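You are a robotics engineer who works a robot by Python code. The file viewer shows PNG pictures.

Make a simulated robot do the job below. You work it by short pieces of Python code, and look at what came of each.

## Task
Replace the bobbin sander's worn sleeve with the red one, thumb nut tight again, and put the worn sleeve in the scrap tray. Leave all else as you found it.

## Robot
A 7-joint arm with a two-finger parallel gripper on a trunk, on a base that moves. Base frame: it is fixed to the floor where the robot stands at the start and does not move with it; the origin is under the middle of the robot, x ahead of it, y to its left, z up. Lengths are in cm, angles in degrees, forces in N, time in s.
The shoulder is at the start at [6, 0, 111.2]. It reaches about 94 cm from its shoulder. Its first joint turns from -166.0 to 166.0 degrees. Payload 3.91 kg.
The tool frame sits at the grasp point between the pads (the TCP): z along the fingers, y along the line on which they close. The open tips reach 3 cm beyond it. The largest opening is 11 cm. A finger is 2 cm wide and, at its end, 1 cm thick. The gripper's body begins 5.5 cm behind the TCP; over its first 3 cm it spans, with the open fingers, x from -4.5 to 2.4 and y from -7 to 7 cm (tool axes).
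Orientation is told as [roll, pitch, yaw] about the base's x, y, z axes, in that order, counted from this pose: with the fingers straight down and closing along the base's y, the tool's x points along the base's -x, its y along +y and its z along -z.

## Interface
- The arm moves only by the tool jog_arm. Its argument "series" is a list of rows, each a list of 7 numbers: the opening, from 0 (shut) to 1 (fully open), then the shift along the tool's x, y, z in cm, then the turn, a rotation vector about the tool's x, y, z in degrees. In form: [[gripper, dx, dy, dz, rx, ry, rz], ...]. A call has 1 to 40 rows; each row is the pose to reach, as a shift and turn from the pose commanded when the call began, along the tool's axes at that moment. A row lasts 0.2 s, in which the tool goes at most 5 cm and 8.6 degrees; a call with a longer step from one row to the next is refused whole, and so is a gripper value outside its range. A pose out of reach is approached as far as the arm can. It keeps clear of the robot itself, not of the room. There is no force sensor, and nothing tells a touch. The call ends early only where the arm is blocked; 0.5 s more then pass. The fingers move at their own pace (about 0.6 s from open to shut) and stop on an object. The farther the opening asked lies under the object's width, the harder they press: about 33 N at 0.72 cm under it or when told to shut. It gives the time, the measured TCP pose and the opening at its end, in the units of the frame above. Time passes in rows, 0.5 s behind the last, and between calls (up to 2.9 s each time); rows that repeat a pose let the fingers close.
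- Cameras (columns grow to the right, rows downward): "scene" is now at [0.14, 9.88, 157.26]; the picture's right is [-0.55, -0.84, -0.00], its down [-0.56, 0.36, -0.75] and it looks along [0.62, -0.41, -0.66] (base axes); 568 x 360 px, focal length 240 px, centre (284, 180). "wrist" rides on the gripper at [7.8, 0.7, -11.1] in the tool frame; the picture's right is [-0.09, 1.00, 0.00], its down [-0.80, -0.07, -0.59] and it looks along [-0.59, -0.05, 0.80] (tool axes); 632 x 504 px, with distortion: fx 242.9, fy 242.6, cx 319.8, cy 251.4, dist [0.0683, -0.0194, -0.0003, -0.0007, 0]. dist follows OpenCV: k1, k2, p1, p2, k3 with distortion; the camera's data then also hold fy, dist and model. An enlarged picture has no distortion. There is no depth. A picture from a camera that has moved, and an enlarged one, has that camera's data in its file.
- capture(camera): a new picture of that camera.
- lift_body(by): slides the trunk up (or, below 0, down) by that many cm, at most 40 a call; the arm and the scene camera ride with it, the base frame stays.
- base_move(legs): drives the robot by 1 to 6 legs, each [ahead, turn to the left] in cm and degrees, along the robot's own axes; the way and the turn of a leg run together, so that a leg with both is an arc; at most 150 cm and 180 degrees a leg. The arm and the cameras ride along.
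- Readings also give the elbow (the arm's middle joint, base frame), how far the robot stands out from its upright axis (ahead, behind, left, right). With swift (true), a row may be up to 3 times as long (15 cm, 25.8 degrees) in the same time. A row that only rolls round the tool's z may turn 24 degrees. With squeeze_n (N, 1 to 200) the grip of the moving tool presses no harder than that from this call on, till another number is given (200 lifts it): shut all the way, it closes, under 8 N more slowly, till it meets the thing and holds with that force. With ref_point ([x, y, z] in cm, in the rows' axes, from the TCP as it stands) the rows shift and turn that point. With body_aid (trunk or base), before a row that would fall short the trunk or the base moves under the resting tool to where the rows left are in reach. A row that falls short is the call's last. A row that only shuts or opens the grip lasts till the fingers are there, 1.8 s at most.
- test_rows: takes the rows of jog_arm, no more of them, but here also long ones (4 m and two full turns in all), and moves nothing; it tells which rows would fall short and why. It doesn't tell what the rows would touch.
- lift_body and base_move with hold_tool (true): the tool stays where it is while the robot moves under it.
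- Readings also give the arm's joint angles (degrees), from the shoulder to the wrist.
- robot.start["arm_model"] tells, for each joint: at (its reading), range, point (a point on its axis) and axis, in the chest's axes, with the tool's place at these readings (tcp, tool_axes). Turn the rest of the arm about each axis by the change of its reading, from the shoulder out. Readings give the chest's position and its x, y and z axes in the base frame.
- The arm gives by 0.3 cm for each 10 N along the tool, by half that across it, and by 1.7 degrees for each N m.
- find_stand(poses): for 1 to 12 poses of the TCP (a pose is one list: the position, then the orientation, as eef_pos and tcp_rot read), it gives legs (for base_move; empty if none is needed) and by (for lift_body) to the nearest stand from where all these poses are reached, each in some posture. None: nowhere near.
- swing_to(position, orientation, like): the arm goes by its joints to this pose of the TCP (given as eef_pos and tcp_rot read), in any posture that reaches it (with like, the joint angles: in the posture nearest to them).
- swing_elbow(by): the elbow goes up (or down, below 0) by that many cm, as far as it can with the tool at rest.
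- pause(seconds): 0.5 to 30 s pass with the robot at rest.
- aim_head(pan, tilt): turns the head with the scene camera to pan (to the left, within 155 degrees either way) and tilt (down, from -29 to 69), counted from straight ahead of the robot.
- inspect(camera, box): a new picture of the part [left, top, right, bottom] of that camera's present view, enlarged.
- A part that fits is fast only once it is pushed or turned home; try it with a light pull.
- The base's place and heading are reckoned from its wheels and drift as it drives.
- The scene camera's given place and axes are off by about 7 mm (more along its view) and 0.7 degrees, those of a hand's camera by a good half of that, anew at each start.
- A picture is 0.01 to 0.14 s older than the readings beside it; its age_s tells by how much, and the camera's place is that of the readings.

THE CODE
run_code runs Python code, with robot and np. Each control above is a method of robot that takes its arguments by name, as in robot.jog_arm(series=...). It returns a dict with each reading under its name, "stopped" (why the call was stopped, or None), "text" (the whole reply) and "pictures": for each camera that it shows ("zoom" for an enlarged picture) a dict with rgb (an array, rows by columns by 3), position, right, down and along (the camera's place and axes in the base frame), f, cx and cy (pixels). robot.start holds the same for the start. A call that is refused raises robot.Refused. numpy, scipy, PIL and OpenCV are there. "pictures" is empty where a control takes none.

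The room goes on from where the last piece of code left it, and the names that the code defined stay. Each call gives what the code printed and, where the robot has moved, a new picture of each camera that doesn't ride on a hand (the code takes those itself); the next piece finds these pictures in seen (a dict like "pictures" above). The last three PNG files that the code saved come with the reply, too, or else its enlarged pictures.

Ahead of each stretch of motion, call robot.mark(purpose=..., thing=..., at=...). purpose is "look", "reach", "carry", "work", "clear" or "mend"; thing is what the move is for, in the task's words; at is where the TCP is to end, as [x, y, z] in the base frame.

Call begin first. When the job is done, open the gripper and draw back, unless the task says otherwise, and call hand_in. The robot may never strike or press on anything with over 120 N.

Request:
begin()

```text
The code runs in /workdir/runs/start0.
time: 0.0
eef_pos: [-12.54, -37.81, 119.57]
tcp_rot: [0.0, 0.0, 0.0]
opening: 10.98
joint angles: [111.0, 6.4, -5.6, 103.9, 0.7, 69.8, -116.8]
elbow: [2.77, -7.08, 148.83]
trunk travel left (down, up): [-55.7, 5.3]
robot x, y, heading: [-0.22, -0.44, 0.4]
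stands out: [25.0, 25.0, 25.8, 44.8]
chest position: [-0.06, -0.0, 111.18]
chest axes: [[1.0, 0.0, 0.0], [0.0, 1.0, 0.0], [0.0, 0.0, 1.0]]
head pan, tilt: [-33.3, 41.6]
at 0 s; pictures: scene
```

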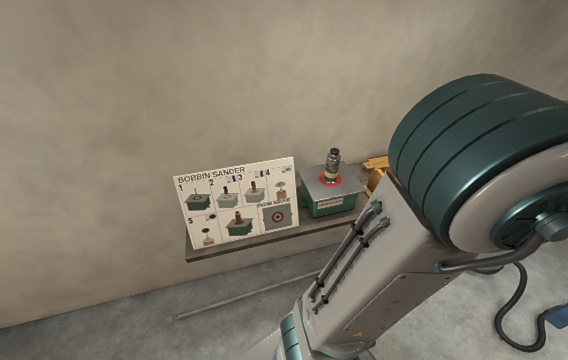

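```python
from PIL import Image
import json
print({k:v for k,v in robot.start.items() if k not in('pictures',)})
def save(p,name):
    Image.fromarray(np.asarray(p['rgb']).astype(np.uint8)).save(name)
r=robot.inspect(camera="scene",box=[165,145,305,255]); save(r['pictures']['zoom'],'a.png'); print(r['text'])
r=robot.inspect(camera="scene",box=[285,135,405,225]); save(r['pictures']['zoom'],'b.png')
r=robot.capture(camera="wrist"); save(r['pictures']['wrist'],'c.png'); print(r['text'])
```

```text
{'stopped': None, 'text': 'time: 0.0\neef_pos: [-12.54, -37.81, 119.57]\ntcp_rot: [0.0, 0.0, 0.0]\nopening: 10.98\njoint angles: [111.0, 6.4, -5.6, 103.9, 0.7, 69.8, -116.8]\nelbow: [2.77, -7.08, 148.83]\ntrunk travel left (down, up): [-55.7, 5.3]\nrobot x, y, heading: [-0.22, -0.44, 0.4]\nstands out: [25.0, 25.0, 25.8, 44.8]\nchest position: [-0.06, -0.0, 111.18]\nchest axes: [[1.0, 0.0, 0.0], [0.0, 1.0, 0.0], [0.0, 0.0, 1.0]]\nhead pan, tilt: [-33.3, 41.6]', 'time': 0.0, 'eef_pos': [-12.54, -37.81, 119.57], 'tcp_rot': [0.0, 0.0, 0.0], 'opening': 10.98, 'joint angles': [111.0, 6.4, -5.6, 103.9, 0.7, 69.8, -116.8], 'elbow': [2.77, -7.08, 148.83], 'trunk travel left (down, up)': [-55.7, 5.3], 'robot x, y, heading': [-0.22, -0.44, 0.4], 'stands out': [25.0, 25.0, 25.8, 44.8], 'chest position': [-0.06, -0.0, 111.18], 'chest axes': [[1.0, 0.0, 0.0], [0.0, 1.0, 0.0], [0.0, 0.0, 1.0]], 'head pan, tilt': [-33.3, 41.6], 'arm_model': {'at': [111.0, 6.38, -5.6, 103.88, 0.67, 69.76, -116.79], 'range': [[-164.0, 164.0], [-84.0, 118.0], [-147.0, 147.0], [2.0, 147.0], [-164.0, 164.0], [-115.0, 115.0], [-172.0, 172.0]], 'point': [[6.0, 0.0, -15.99], [6.01, 0.0, 0.01], [5.55, -1.18, 11.34], [2.81, -7.3, 37.35], [-2.48, -17.86, 37.03], [-12.54, -37.8, 28.8], [-12.54, -37.8, 21.8]], 'axis': [[0.0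, 0.0, -1.0], [0.9336, -0.3583, 0.0], [-0.0398, -0.1037, 0.9938], [0.8944, -0.4471, -0.0109], [-0.4229, -0.8376, -0.3458], [0.8926, -0.4508, 0.0001], [0.0, -0.0001, -1.0]], 'slides': [False, False, False, False, False, False, False], 'tcp': [-12.54, -37.8, 8.3], 'tool_axes': [[-1.0, 0.0, 0.0], [0.0, 1.0, -0.0001], [0.0, -0.0001, -1.0]]}}
3.27 times; it has an f, cx and cy of its own
taken
at 0 s; pictures: a.png, b.png, c.png
```

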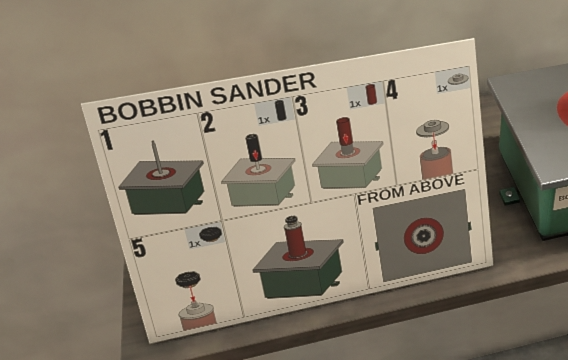

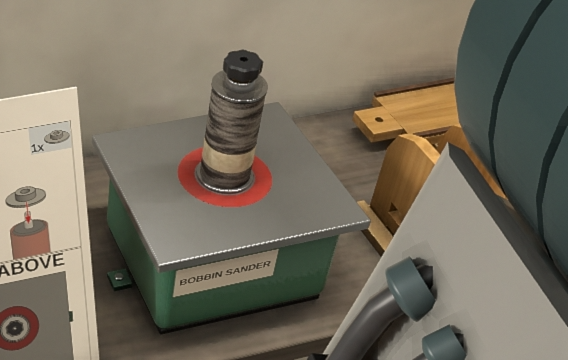

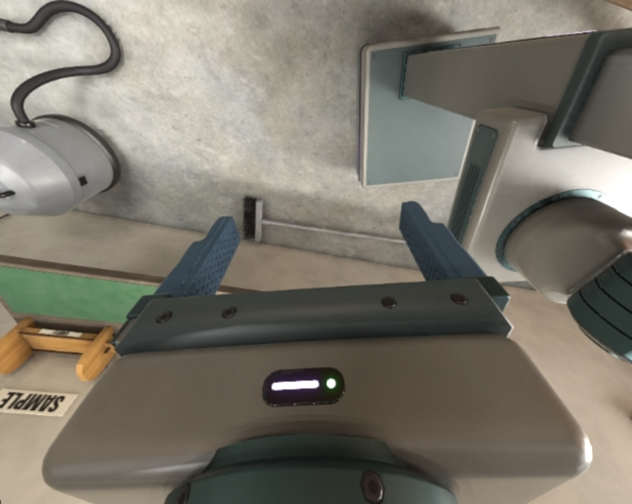

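```python
r=robot.inspect(camera="scene",box=[205,160,300,220]); save(r['pictures']['zoom'],'a.png'); print(r['text'])
r=robot.inspect(camera="scene",box=[180,195,295,250]); save(r['pictures']['zoom'],'b.png')
r=robot.inspect(camera="scene",box=[295,140,380,195]); save(r['pictures']['zoom'],'c.png');print({k:v for k,v in r['pictures']['zoom'].items() if k!='rgb'})
```

```text
5.98 times; it has an f, cx and cy of its own
{'position': array([1.4000e-01, 9.8800e+00, 1.5726e+02]), 'right': array([-5.492e-01, -8.357e-01, -1.000e-04]), 'down': array([-0.5553,  0.365 , -0.7473]), 'along': array([ 0.6245, -0.4103, -0.6645]), 'f': 1567.9, 'cx': -66.2, 'cy': 261.8, 'age_s': 0.026}
at 0 s; pictures: a.png, b.png, c.png
```

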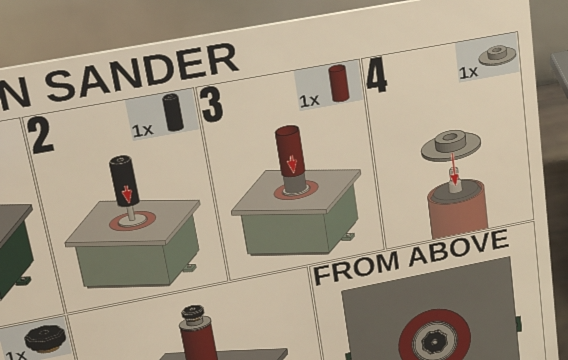

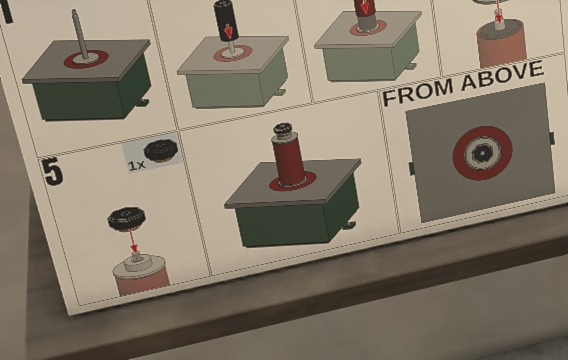

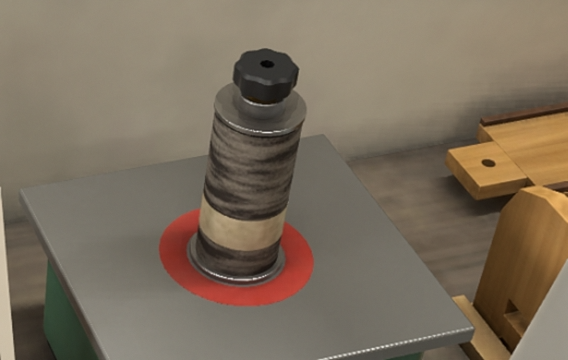

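```python
S0=robot.start['pictures']['scene']
robot.mark(purpose="look",thing="red sleeve and scrap tray",at=[-12.54,-37.81,119.57])
r=robot.aim_head(pan=-75,tilt=35); print(r['text'])
```

```text
time: 1.5
eef_pos: [-12.54, -37.81, 119.57]
tcp_rot: [0.0, 0.0, 0.0]
opening: 10.98
joint angles: [111.0, 6.4, -5.6, 103.9, 0.7, 69.8, -116.8]
elbow: [2.77, -7.08, 148.83]
trunk travel left (down, up): [-55.7, 5.3]
robot x, y, heading: [-0.22, -0.44, 0.4]
stands out: [25.0, 25.0, 25.8, 44.8]
chest position: [-0.06, -0.0, 111.18]
chest axes: [[1.0, 0.0, 0.0001], [0.0, 1.0, 0.0], [-0.0001, 0.0, 1.0]]
head pan, tilt: [-75.0, 35.0]
at 1 s; pictures: scene
```

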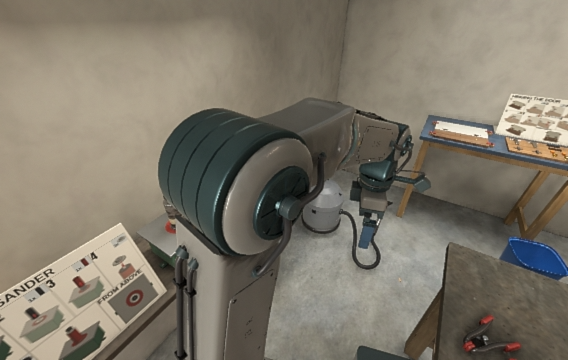

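```python
def ray(p,u,v):
    if 'dist' in p and p['dist'] is not None:
        import cv2
        K=np.array([[p['f'],0,p['cx']],[0,p.get('fy',p['f']),p['cy']],[0,0,1.]])
        x,y=cv2.undistortPoints(np.array([[[u,v]]],float),K,np.array(p['dist'],float))[0,0]
    else:
        x=(u-p['cx'])/p['f']; y=(v-p['cy'])/p['f']
    d=np.array(p['along'])+x*np.array(p['right'])+y*np.array(p['down'])
    return np.array(p['position'],float),d/np.linalg.norm(d)
def onz(p,u,v,z):
    o,d=ray(p,u,v); return o+d*(z-o[2])/d[2]
def tri(obs):
    A=np.zeros((3,3));b=np.zeros(3)
    for p,u,v in obs:
        o,d=ray(p,u,v);M=np.eye(3)-np.outer(d,d);A+=M;b+=M@o
    X=np.linalg.solve(A,b)
    res=[np.linalg.norm(np.cross(X-ray(*ob)[0],ray(*ob)[1])) for ob in obs]
    return X,np.round(res,2)
def proj(p,X):
    d=np.array(X,float)-p['position']
    x=d@p['right']/(d@p['along']);y=d@p['down']/(d@p['along'])
    if 'dist' in p and p['dist'] is not None:
        k1,k2,p1,p2,k3=p['dist'];r2=x*x+y*y;s=1+k1*r2+k2*r2*r2+k3*r2**3
        x,y=x*s+2*p1*x*y+p2*(r2+2*x*x),y*s+p1*(r2+2*y*y)+2*p2*x*y
    return np.array([p['cx']+p['f']*x,p['cy']+p.get('fy',p['f'])*y])
np.set_printoptions(precision=2,suppress=True)
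W0=robot.capture(camera="wrist")['pictures']['wrist']
print({k:v for k,v in W0.items() if k!='rgb'})
S1=seen['scene']
for uv in [(0,328),(185,292),(176,318),(283,281)]: print(uv,onz(S0,*uv,0))
for z in (80,90,100):
    print(z,[onz(S0,*uv,z) for uv in [(187,259),(350,218),(188,232),(331,181)]])
for uv in [(0,215),(120,235),(250,262),(360,285),(125,165),(250,215),(362,186),(365,45)]: print(uv,onz(W0,*uv,0))
for uv in [(322,232),(403,215),(450,243),(568,290)]: print(uv,onz(S1,*uv,0),onz(S1,*uv,80))
r=robot.inspect(camera="wrist",box=[0,230,240,430]); save(r['pictures']['zoom'],'a.png')
```

```text
{'position': array([-20.44, -37.06, 130.49]), 'right': array([ 0.09,  1.  , -0.  ]), 'down': array([ 0.8 , -0.07,  0.59]), 'along': array([ 0.59, -0.05, -0.8 ]), 'f': 242.9, 'cx': 319.8, 'cy': 251.4, 'fy': 242.6, 'dist': array([ 0.07, -0.02, -0.  , -0.  ,  0.  ]), 'model': 'radial', 'age_s': 0.033}
(0, 328) [130.37 122.46   0.  ]
(185, 292) [91.93 26.29  0.  ]
(176, 318) [79.44 35.28  0.  ]
(283, 281) [ 63.17 -30.72   0.  ]
80 [array([56.43, 14.  , 80.  ]), array([ 38.13, -47.61,  80.  ]), array([67.81, 10.25, 80.  ]), array([ 59.67, -56.4 ,  80.  ])]
90 [array([49.15, 13.47, 90.  ]), array([ 33.21, -40.17,  90.  ]), array([59.05, 10.2 , 90.  ]), array([ 51.96, -47.82,  90.  ])]
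100 [array([ 41.86,  12.93, 100.  ]), array([ 28.29, -32.73, 100.  ]), array([ 50.29,  10.15, 100.  ]), array([ 44.26, -39.24, 100.  ])]
(0, 215) [  34.22 -224.9     0.  ]
(120, 235) [  52.56 -166.8     0.  ]
(250, 262) [ 80.55 -94.     0.  ]
(360, 285) [109.16 -18.48   0.  ]
(125, 165) [  12.1  -140.18    0.  ]
(250, 215) [ 45.08 -84.69   0.  ]
(362, 186) [ 32.75 -18.28   0.  ]
(365, 45) [-25.32 -18.47   0.  ]
(322, 232) [   0.59 -144.58    0.  ] [ -2.28 -68.77  80.  ]
(403, 215) [ -71.12 -186.16    0.  ] [-37.76 -89.35  80.  ]
(450, 243) [-104.63 -160.12    0.  ] [-54.34 -76.46  80.  ]
(568, 290) [-171.96 -135.26    0.  ] [-87.65 -64.16  80.  ]
at 1 s; pictures: a.png
```

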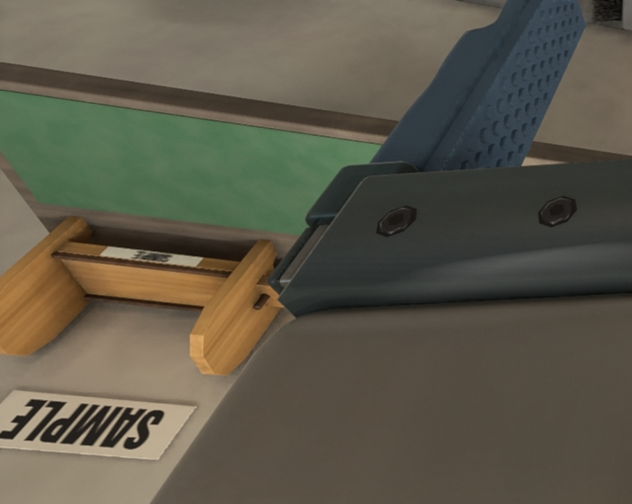

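```python
r=robot.aim_head(pan=-140,tilt=35); S2=r['pictures'].get('scene'); print(r['pictures'].keys())
```

```text
dict_keys([])
at 3 s; pictures: scene
```

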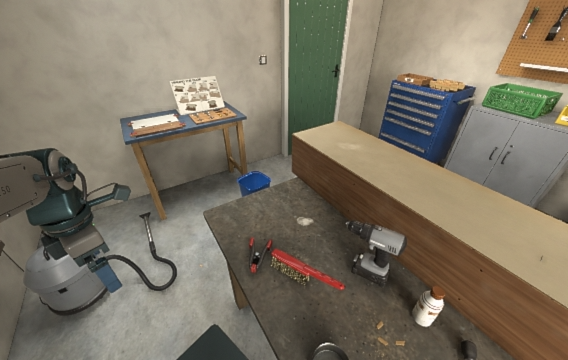

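```python
S2=seen['scene']
r=robot.aim_head(pan=70,tilt=35)
```

```text
at 7 s; pictures: scene
```

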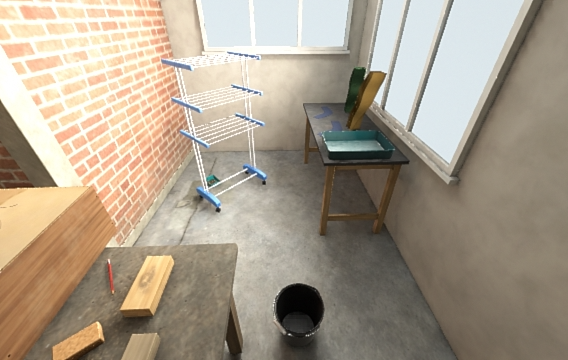

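```python
S3=seen['scene']
import cv2
def topdown(p,z,xr=(-200,200),yr=(-250,150),res=0.5):
    xs=np.arange(xr[1],xr[0],-res); ys=np.arange(yr[1],yr[0],-res)
    X,Y=np.meshgrid(xs,ys,indexing='ij')
    D=np.stack([X,Y,np.full_like(X,z)],-1)-p['position']
    a=D@p['along']; a=np.where(a>1e-3,a,np.nan)
    x=D@p['right']/a;y=D@p['down']/a
    if p.get('dist') is not None:
        k1,k2,p1,p2,k3=p['dist'];r2=x*x+y*y;s=1+k1*r2+k2*r2*r2
        s=np.where(r2<3,s,np.nan)
        x,y=x*s+2*p1*x*y+p2*(r2+2*x*x),y*s+p1*(r2+2*y*y)+2*p2*x*y
    u=np.nan_to_num(p['cx']+p['f']*x,nan=-10);v=np.nan_to_num(p['cy']+p.get('fy',p['f'])*y,nan=-10)
    return cv2.remap(np.asarray(p['rgb']).astype(np.uint8),u.astype(np.float32),v.astype(np.float32),cv2.INTER_CUBIC)
def grid(im,xr,yr,res,step):
    im=im.copy()
    for x in np.arange(np.ceil(xr[0]/step)*step,xr[1],step):
        r=int((xr[1]-x)/res);cv2.line(im,(0,r),(im.shape[1],r),(255,255,0),1);cv2.putText(im,f'{x:g}',(2,r-2),0,0.4,(0,255,255),1)
    for y in np.arange(np.ceil(yr[0]/step)*step,yr[1],step):
        c=int((yr[1]-y)/res);cv2.line(im,(c,0),(c,im.shape[0]),(255,255,0),1);cv2.putText(im,f'{y:g}',(c+2,12),0,0.4,(0,255,255),1)
    return im
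xr=(-200,200);yr=(-250,150)
def comb(ps,z):
    out=None
    for p in ps:
        t=topdown(p,z)
        if out is None: out=t
        else:
            m=out.sum(-1)==0; out[m]=t[m]
    return grid(out,xr,yr,0.5,50)
Image.fromarray(comb([S0,S2,S3,S1],0)).save('a.png')
Image.fromarray(comb([W0],0)).save('b.png')
Image.fromarray(comb([S0,S2,S3,S1],80)).save('c.png')
```

```text
at 7 s; pictures: a.png, b.png, c.png
```

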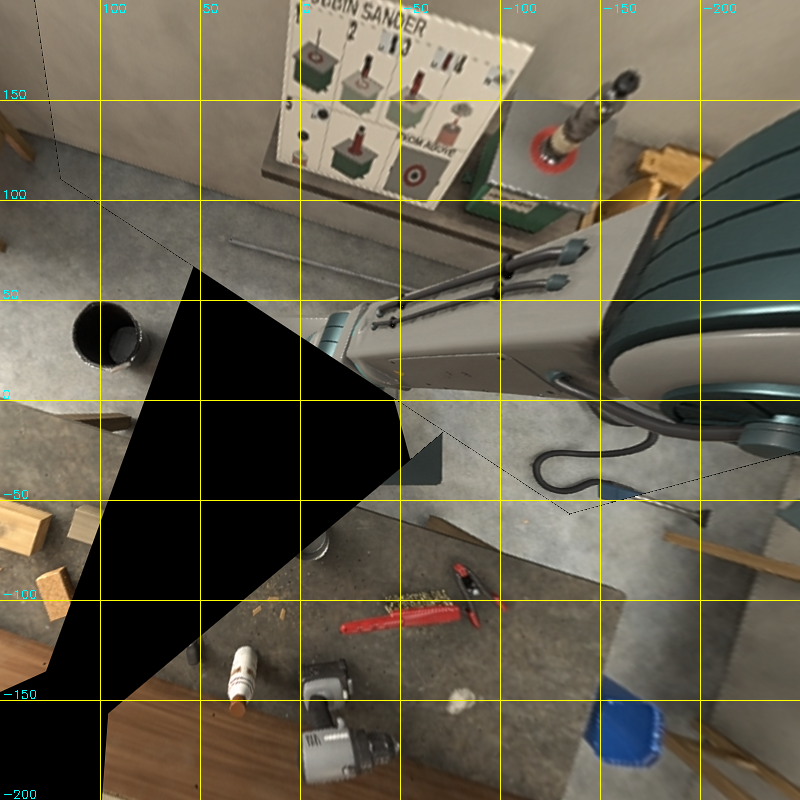

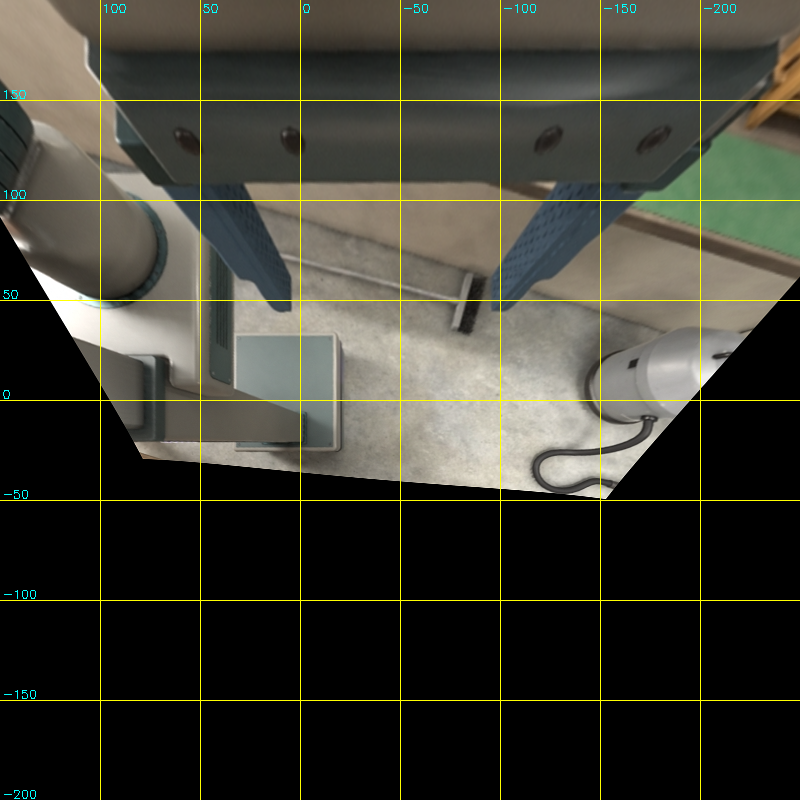

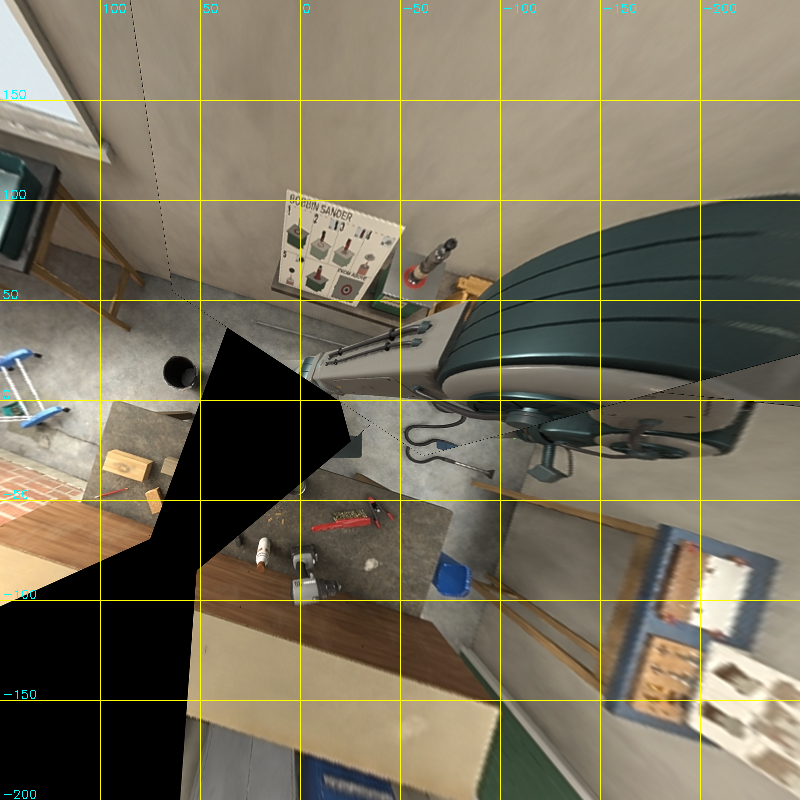

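```python
r=robot.inspect(camera="scene",box=[295,60,425,175]); save(r['pictures']['zoom'],'a.png')
r=robot.inspect(camera="scene",box=[40,235,250,360]); save(r['pictures']['zoom'],'b.png')
r=robot.inspect(camera="wrist",box=[0,300,160,430]); save(r['pictures']['zoom'],'c.png')
```

```text
at 7 s; pictures: a.png, b.png, c.png
```

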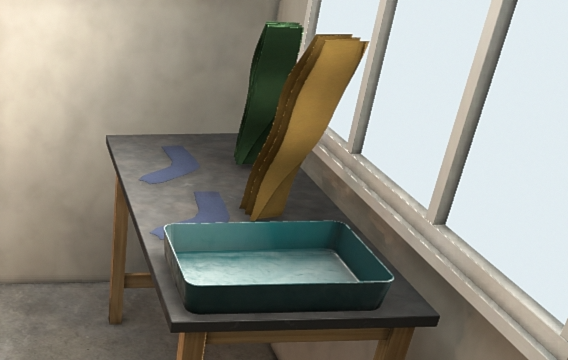

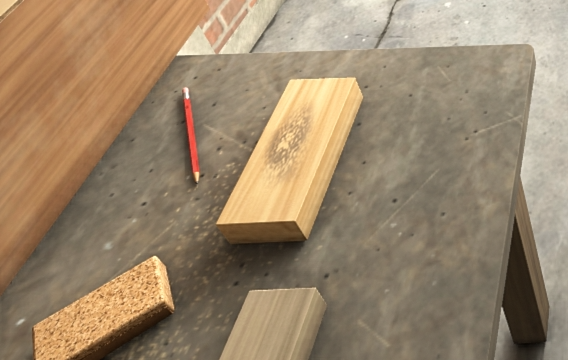

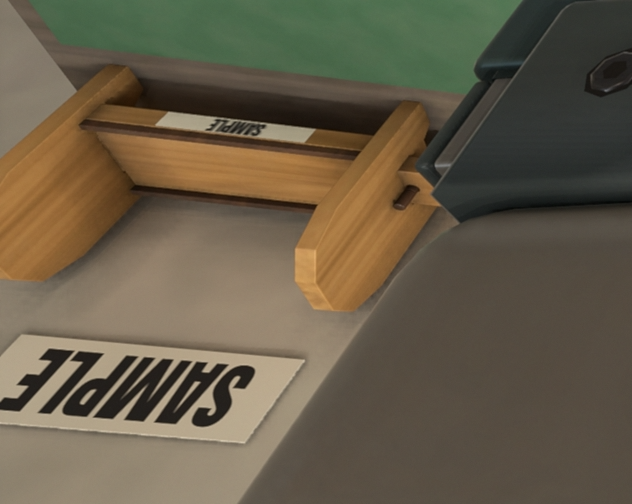

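```python
r=robot.aim_head(pan=150,tilt=45)
```

```text
at 9 s; pictures: scene
```

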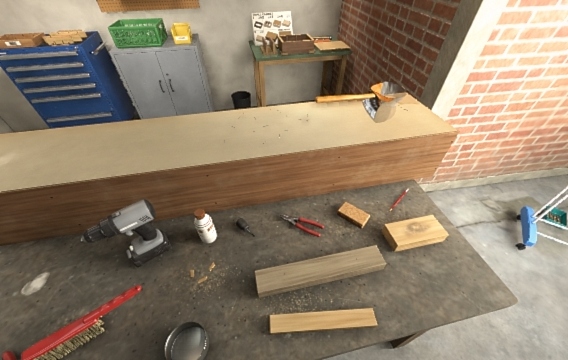

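```python
S4=seen['scene']
r=robot.inspect(camera="scene",box=[130,290,240,360]); save(r['pictures']['zoom'],'a.png')
r=robot.inspect(camera="scene",box=[240,0,360,76]); save(r['pictures']['zoom'],'b.png')
r=robot.inspect(camera="scene",box=[0,0,210,110]); save(r['pictures']['zoom'],'c.png')
```

```text
at 9 s; pictures: a.png, b.png, c.png
```

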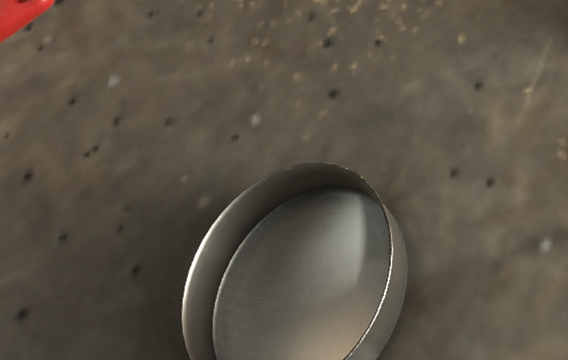

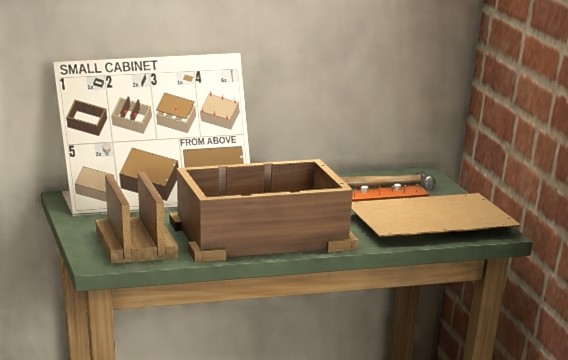

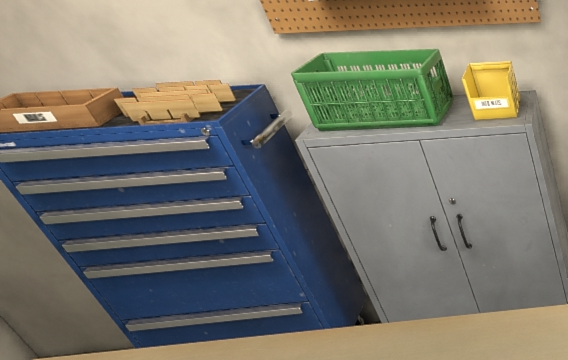

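```python
robot.mark(purpose="reach",thing="bobbin sander",at=[-23,-21,119.6])
r=robot.aim_head(pan=-5,tilt=42)
r=robot.base_move(legs=[[15,-50]]); print(r['text'])
```

```text
time: 14.0
eef_pos: [-24.01, -20.99, 119.5]
tcp_rot: [0.0, 0.0, -49.5]
opening: 10.98
joint angles: [111.0, 6.4, -5.6, 103.9, 0.7, 69.7, -116.8]
elbow: [9.4, -12.8, 148.6]
trunk travel left (down, up): [-55.7, 5.3]
robot x, y, heading: [13.1, -5.85, -49.3]
stands out: [25.1, 25.6, 25.8, 44.8]
chest position: [12.9, -5.86, 111.06]
chest axes: [[0.6503, -0.7597, 0.0003], [0.7597, 0.6503, 0.0], [-0.0002, 0.0002, 1.0]]
head pan, tilt: [-5.0, 42.0]
at 14 s; pictures: scene
```

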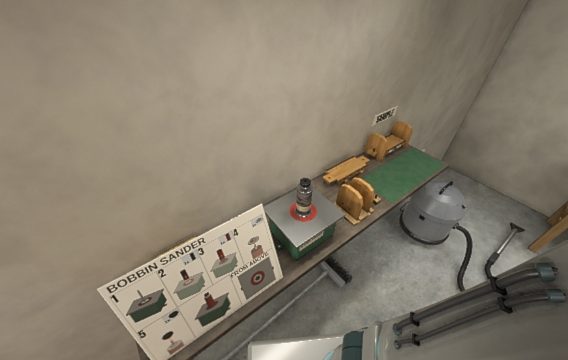

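```python
S5=seen['scene']
r=robot.inspect(camera="scene",box=[245,170,365,270]); save(r['pictures']['zoom'],'a.png');Z5=r['pictures']['zoom']
r=robot.inspect(camera="scene",box=[315,100,465,230]); save(r['pictures']['zoom'],'b.png')
r=robot.capture(camera="wrist"); W5=r['pictures']['wrist']; save(W5,'c.png')
print(tri([(S0,335,151),(S5,305,181)]))
```

```text
(array([ 52.66, -48.2 , 104.93]), array([0.29, 0.29]))
at 14 s; pictures: a.png, b.png, c.png
```

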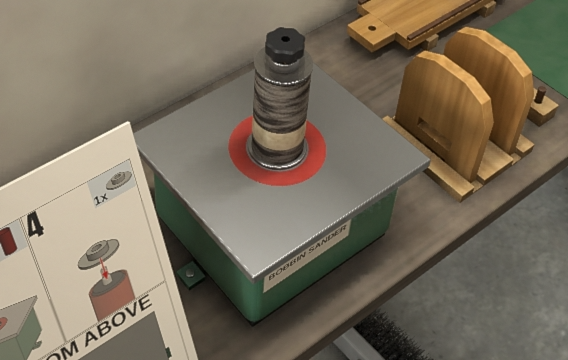

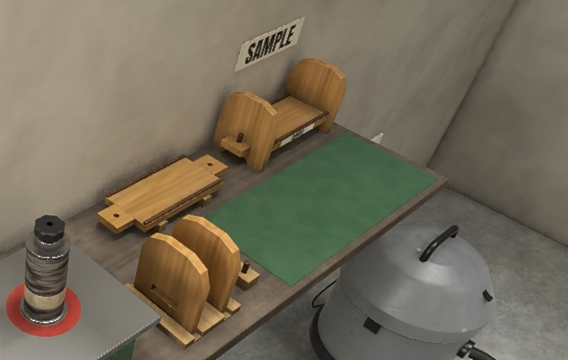

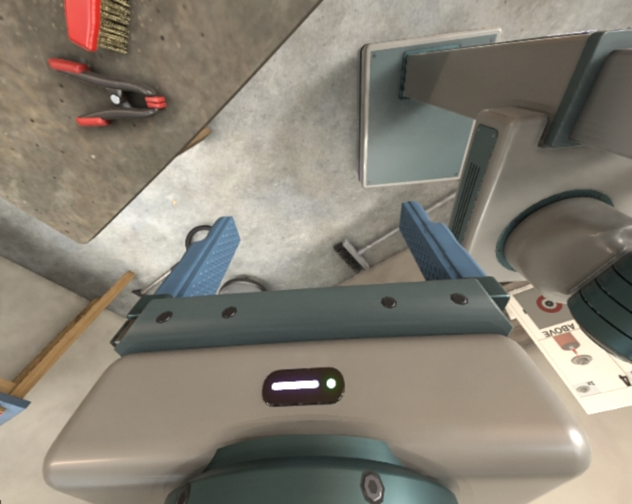

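```python
def crop(p,box,k,name):
    im=Image.fromarray(np.asarray(p['rgb']).astype(np.uint8)).crop(box)
    im.resize((int(im.width*k),int(im.height*k)),Image.LANCZOS).save(name)
crop(S4,(0,0,568,360),2.2,'a.png')
crop(S2,(0,0,568,360),2.2,'b.png')
crop(S3,(0,0,568,360),2.2,'c.png')
```

```text
at 14 s; pictures: a.png, b.png, c.png
```

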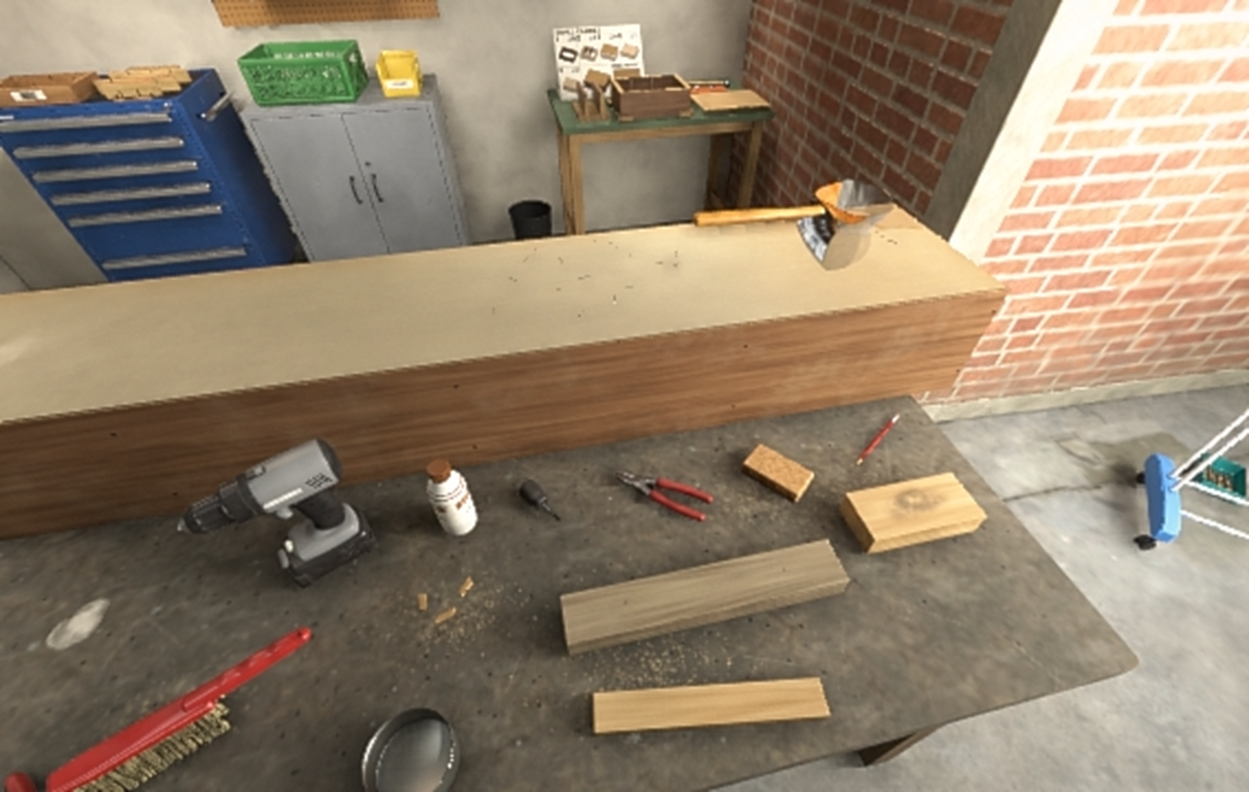

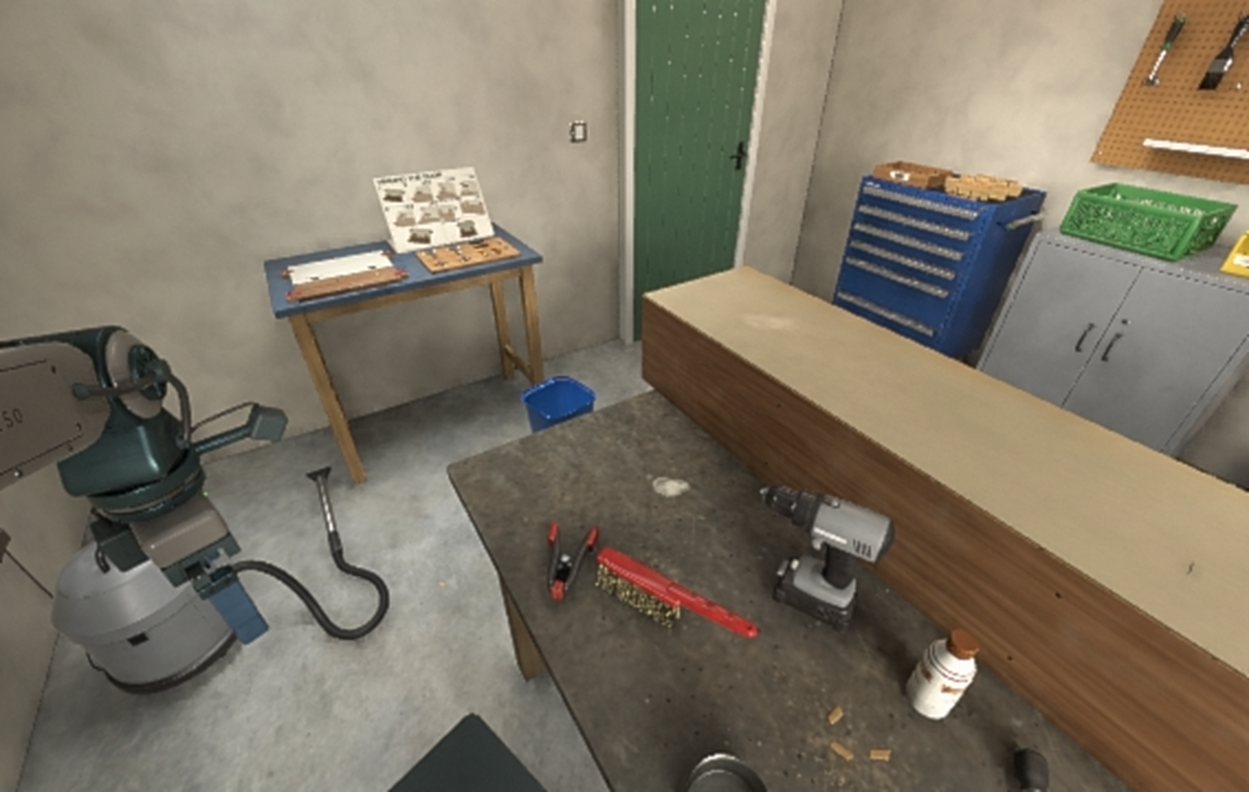

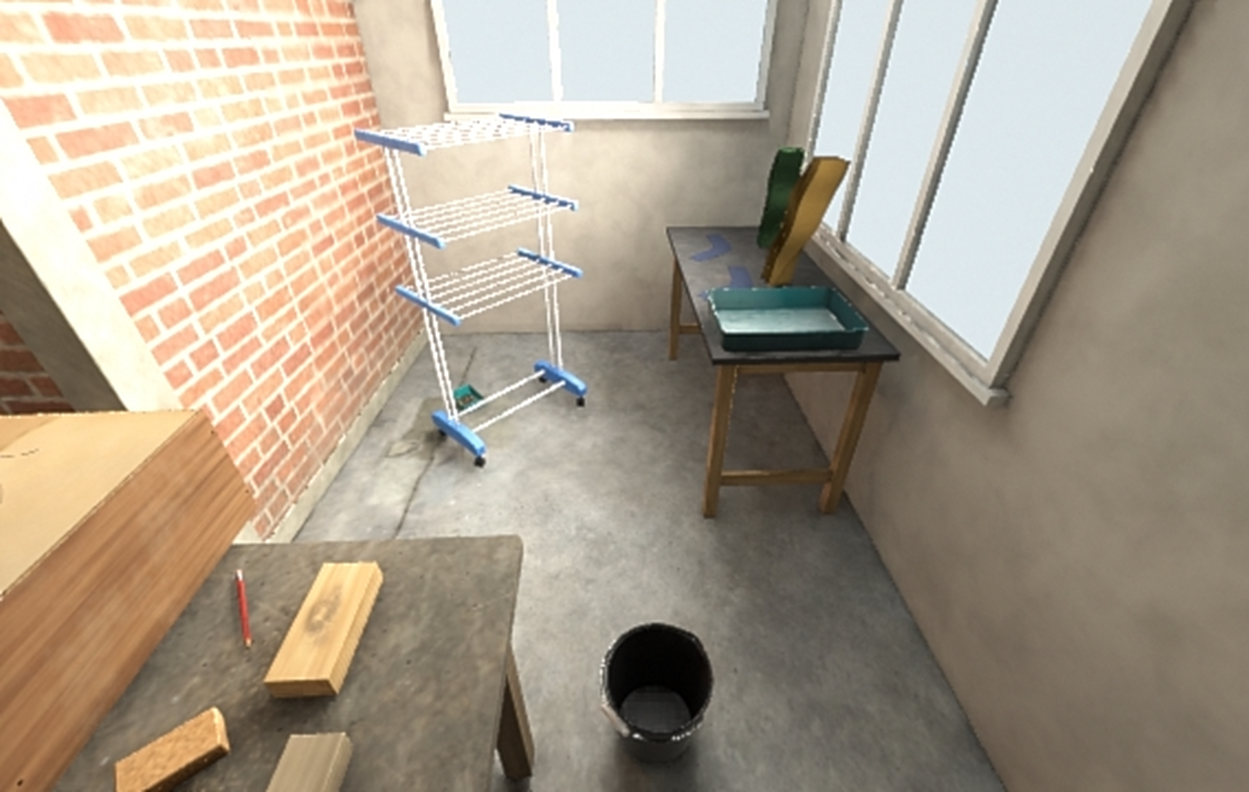

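```python
robot.mark(purpose="look",thing="red sleeve and scrap tray",at=[-24,-21,119.5])
r=robot.aim_head(pan=150,tilt=55)
```

```text
at 17 s; pictures: scene
```

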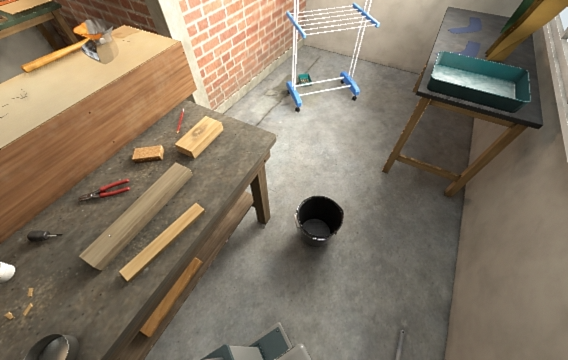

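```python
S6=seen['scene']
r=robot.inspect(camera="scene",box=[40,10,140,80]); save(r['pictures']['zoom'],'a.png')
r=robot.inspect(camera="scene",box=[0,190,280,360]); save(r['pictures']['zoom'],'b.png')
r=robot.aim_head(pan=-130,tilt=50)
```

```text
at 21 s; pictures: scene, a.png, b.png
```

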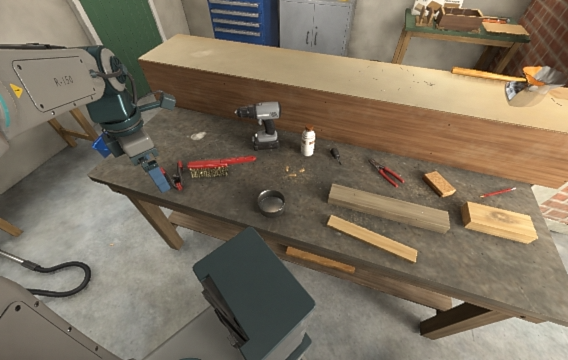

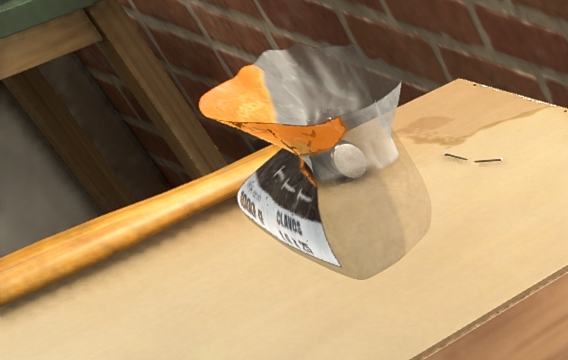

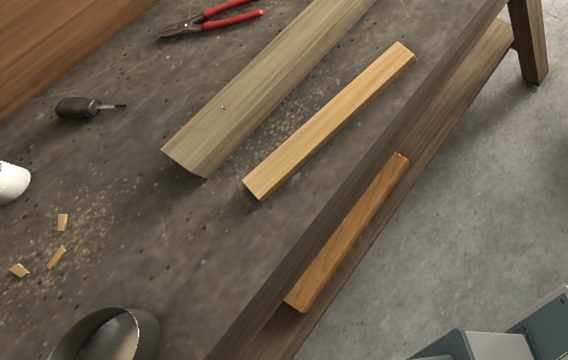

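```python
S7=seen['scene']
for n,a,b in [('card TL',(172,175),(97,286)),('card TR',(294,156),(262,203)),('card BR',(299,226),(283,278)),('table FL',(314,202),(297,252)),('table FR',(366,191),(346,214.5)),('table BL',(297,169),(265,208))]:
    print(n,tri([(S0,*a),(S5,*b)]))
crop(S0,(160,130,400,280),5,'a.png')
crop(S5,(80,160,380,360),4,'b.png')
```

```text
card TL (array([ 71.76,   7.31, 105.  ]), array([0.43, 0.43]))
card TR (array([ 57.09, -32.01, 106.19]), array([0.14, 0.14]))
card BR (array([ 47.  , -28.26,  78.92]), array([0.08, 0.08]))
table FL (array([ 44.09, -31.8 ,  93.43]), array([0.21, 0.21]))
table FR (array([ 38.79, -54.46,  91.64]), array([0.39, 0.39]))
table BL (array([ 62.27, -38.17,  94.28]), array([0.7, 0.7]))
at 21 s; pictures: a.png, b.png
```

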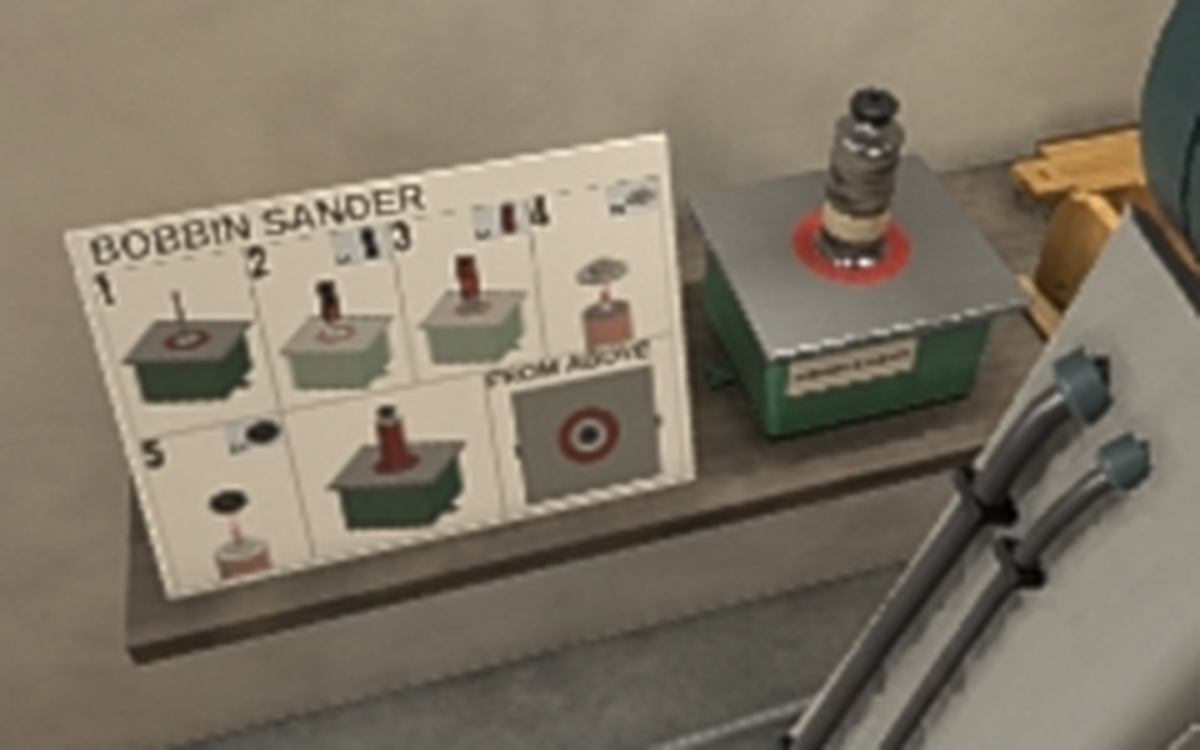

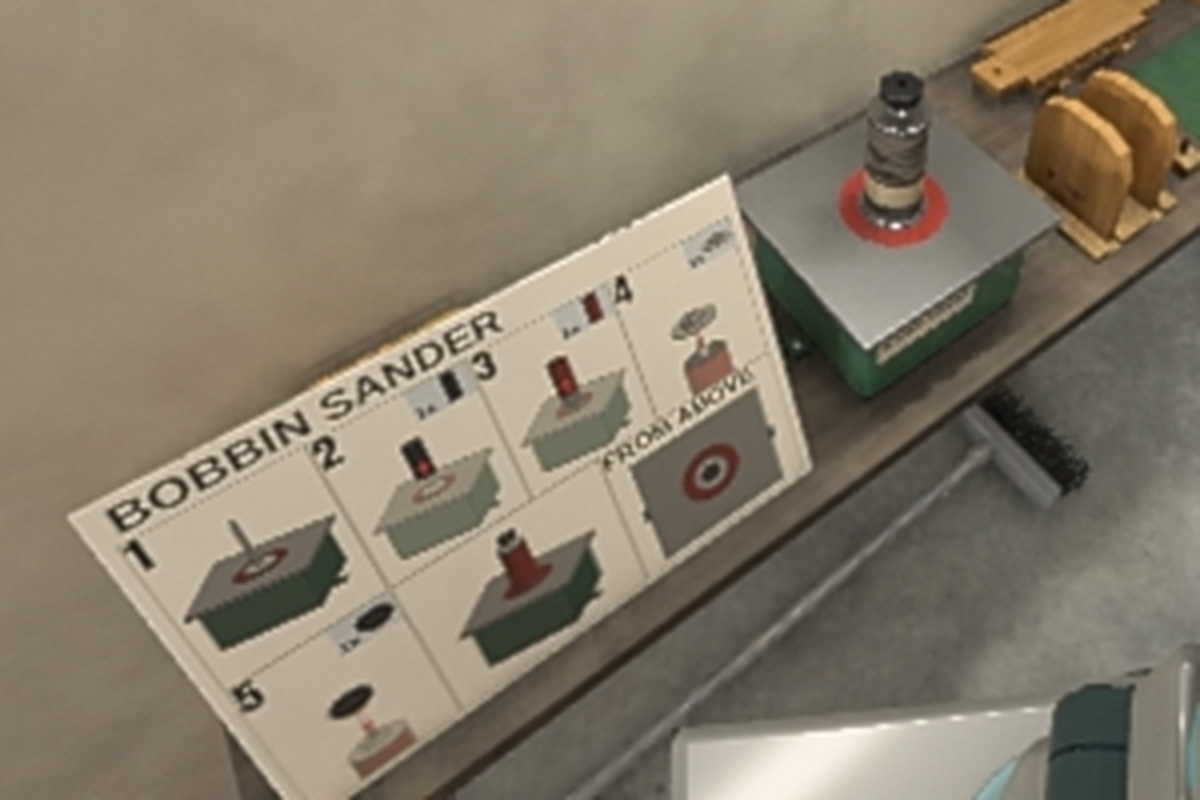

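```python
r=robot.aim_head(pan=18,tilt=48)
S8=robot.capture(camera="scene")['pictures']['scene']
for p,uvs in [(S6,[(465,190),(448,355)]),(S3,[(385,226),(455,355),(358,175)]),(S0,[(0,328),(185,292),(290,268)]),(S5,[(445,165),(420,200)])]:
    print([onz(p,*uv,0) for uv in uvs])
print({k:v for k,v in S8.items() if k!='rgb'})
crop(S8,(100,100,480,360),3,'a.png')
```

```text
[array([136.55, 140.25,   0.  ]), array([102.87,  29.91,   0.  ])]
[array([134.2 , 137.35,   0.  ]), array([104.88,  42.  ,   0.  ]), array([159.37, 216.49,   0.  ])]
[array([130.37, 122.46,   0.  ]), array([91.93, 26.29,  0.  ]), array([ 68.25, -39.88,  -0.  ])]
[array([   2.14, -257.68,    0.  ]), array([  11.5 , -188.96,    0.  ])]
{'position': array([ 26.76,   5.16, 156.24]), 'right': array([-0.52, -0.85,  0.  ]), 'down': array([-0.63,  0.39, -0.67]), 'along': array([ 0.57, -0.35, -0.74]), 'f': 239.5, 'cx': 284.0, 'cy': 180.0, 'age_s': 0.045}
at 24 s; pictures: scene, a.png
```

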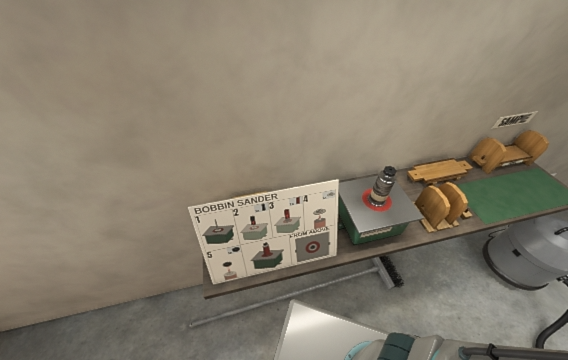

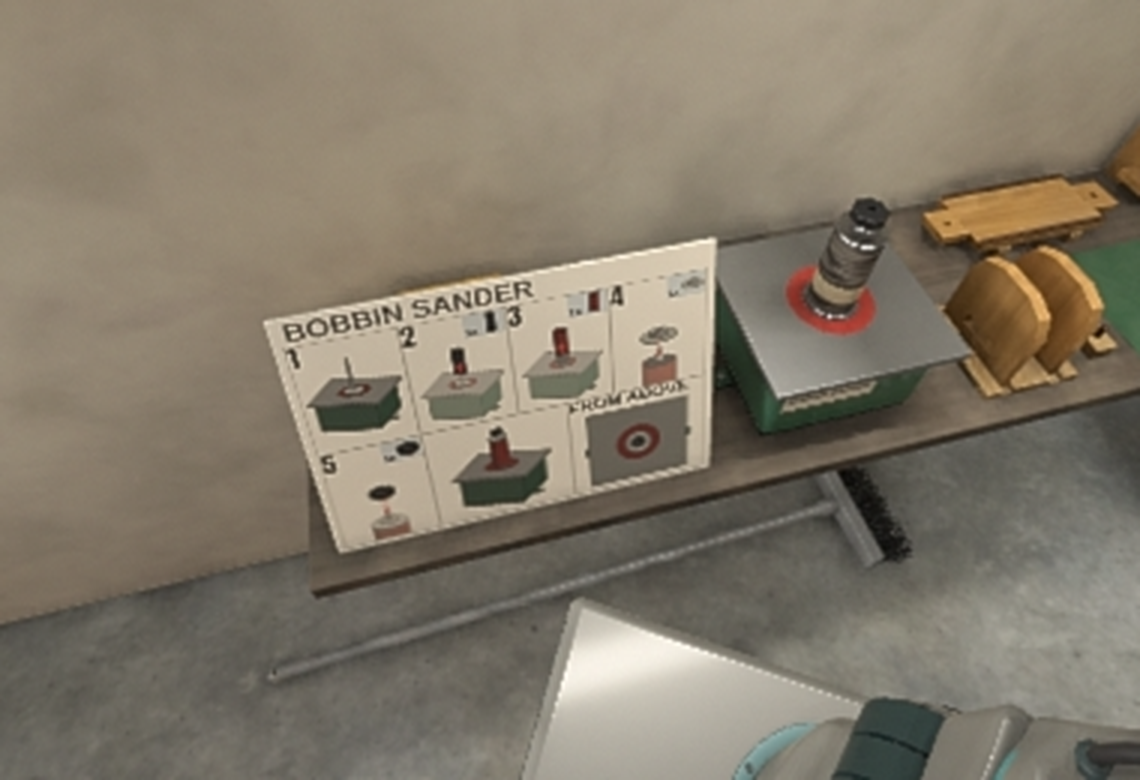

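```python
r=robot.inspect(camera="scene",box=[205,165,300,225]); Z8a=r['pictures']['zoom']; save(Z8a,'a.png')
r=robot.inspect(camera="scene",box=[325,155,445,250]); Z8b=r['pictures']['zoom']; save(Z8b,'b.png')
r=robot.inspect(camera="scene",box=[170,230,280,330]); Z8c=r['pictures']['zoom']; save(Z8c,'c.png')
print([onz(S8,*uv,0) for uv in [(0,331),(100,308),(200,285)]])
```

```text
[array([132.65, 126.79,   0.  ]), array([116.53,  78.06,   0.  ]), array([98.41, 23.28,  0.  ])]
at 24 s; pictures: a.png, b.png, c.png
```

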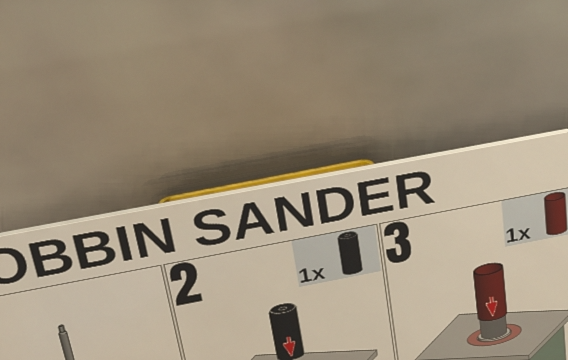

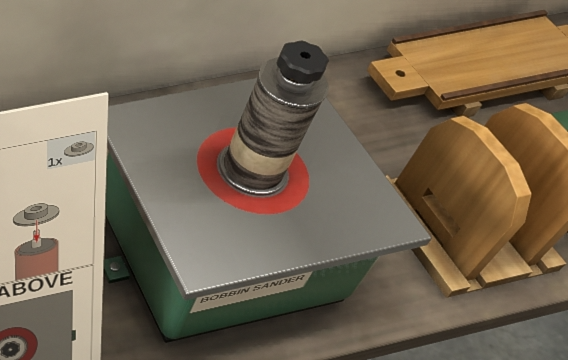

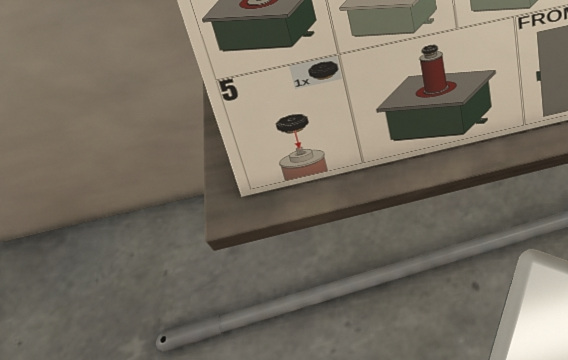

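```python
from scipy.spatial.transform import Rotation as Rot, Slerp
R0=np.diag([-1.,1,-1])
def Rm(rpy): return Rot.from_euler('xyz',rpy,degrees=True).as_matrix()@R0
def rpy(R): return Rot.from_matrix(R@R0.T).as_euler('xyz',degrees=True)
TH=np.radians(-18.3); N=np.array([np.cos(TH),np.sin(TH),0]); T=np.array([-np.sin(TH),np.cos(TH),0]); Z=np.array([0,0,1.])
def W(n,t,z): return n*N+t*T+z*Z
def NT(X): X=np.asarray(X); return np.array([X@N,X@T,X[2]])
st={}
def upd(r):
    st['r']=r; st['p']=np.array(r['eef_pos'],float); st['R']=Rm(r['tcp_rot'])
    return r
def brief(r):
    print('t',r['time'],'pos',r['eef_pos'],'nt',NT(r['eef_pos']),'rot',r['tcp_rot'],'open',r['opening'],'q',r['joint angles'],'elbow',r['elbow'],'stopped',r['stopped'])
def mkrows(path,p0=None,R_0=None):
    p0=st['cp'] if p0 is None else p0; R_0=st['cR'] if R_0 is None else R_0
    rows=[]
    for g,p,R in path:
        d=R_0.T@(np.asarray(p)-p0); rv=Rot.from_matrix(R_0.T@R).as_rotvec(degrees=True)
        rows.append([float(g)]+[round(float(x),4) for x in d]+[round(float(x),4) for x in rv])
    return rows
def steps(path):
    P=[st['cp']]+[p for g,p,R in path]; Rs=[st['cR']]+[R for g,p,R in path]
    return max(np.linalg.norm(P[i+1]-P[i]) for i in range(len(path))),max(np.degrees(Rot.from_matrix(Rs[i].T@Rs[i+1]).magnitude()) for i in range(len(path)))
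def run(path,**kw):
    r=robot.jog_arm(series=mkrows(path),**kw); upd(r)
    st['cp']=np.array(path[-1][1],float); st['cR']=path[-1][2]; st['g']=path[-1][0]
    brief(r); print('  err',st['p']-st['cp'],Rot.from_matrix(st['R']@st['cR'].T).as_rotvec(degrees=True))
    if r['stopped']: print(r['text'])
    return r
def ease(n,a=0.2):
    v=np.array([min(1,(i+.5)/(a*n),(n-i-.5)/(a*n)) for i in range(n)]); return np.cumsum(v)/v.sum()
shots=[]
def shot(name=None,cam='wrist'):
    p=robot.capture(camera=cam)['pictures'][cam]; p['tp']=st['p'].copy(); p['tR']=st['R'].copy(); p['open']=st['r']['opening']
    shots.append(p)
    if name: save(p,name)
    return p
def zoom(box,name=None,cam='wrist'):
    p=robot.inspect(camera=cam,box=[int(b) for b in box])['pictures']['zoom']; p['tp']=st['p'].copy(); p['tR']=st['R'].copy(); p['open']=st['r']['opening']
    if name: save(p,name)
    return p
upd(r if 'eef_pos' in r else robot.test_rows(series=[[1,0,0,0,0,0,0]])) if False else None
st['cp']=np.array([-24.01,-20.99,119.5]); st['cR']=Rm([0,0,-49.5])
sh=np.array([16.8,-10.4,0]); goal=W(66,-27,123)
a0=np.arctan2(*(st['cp']-sh)[[1,0]]); a1=np.arctan2(*(goal-sh)[[1,0]]); r0=np.linalg.norm((st['cp']-sh)[:2]); r1=np.linalg.norm((goal-sh)[:2])
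path=[]
for s in ease(27,0.15):
    a=a0+(a1-a0)*s; rr=r0+(r1-r0)*s
    path.append((1,sh+np.array([rr*np.cos(a),rr*np.sin(a),119.5+3.5*s]),Rm([0,0,-49.5+121.2*s])))
print(steps(path),goal)
print(robot.test_rows(series=mkrows(path))['text'])
```

```text
(np.float64(4.7183047231363835), np.float64(5.2809037116729565)) [ 54.18 -46.36 123.  ]
every row is in reach
at 24 s; pictures: scene
```

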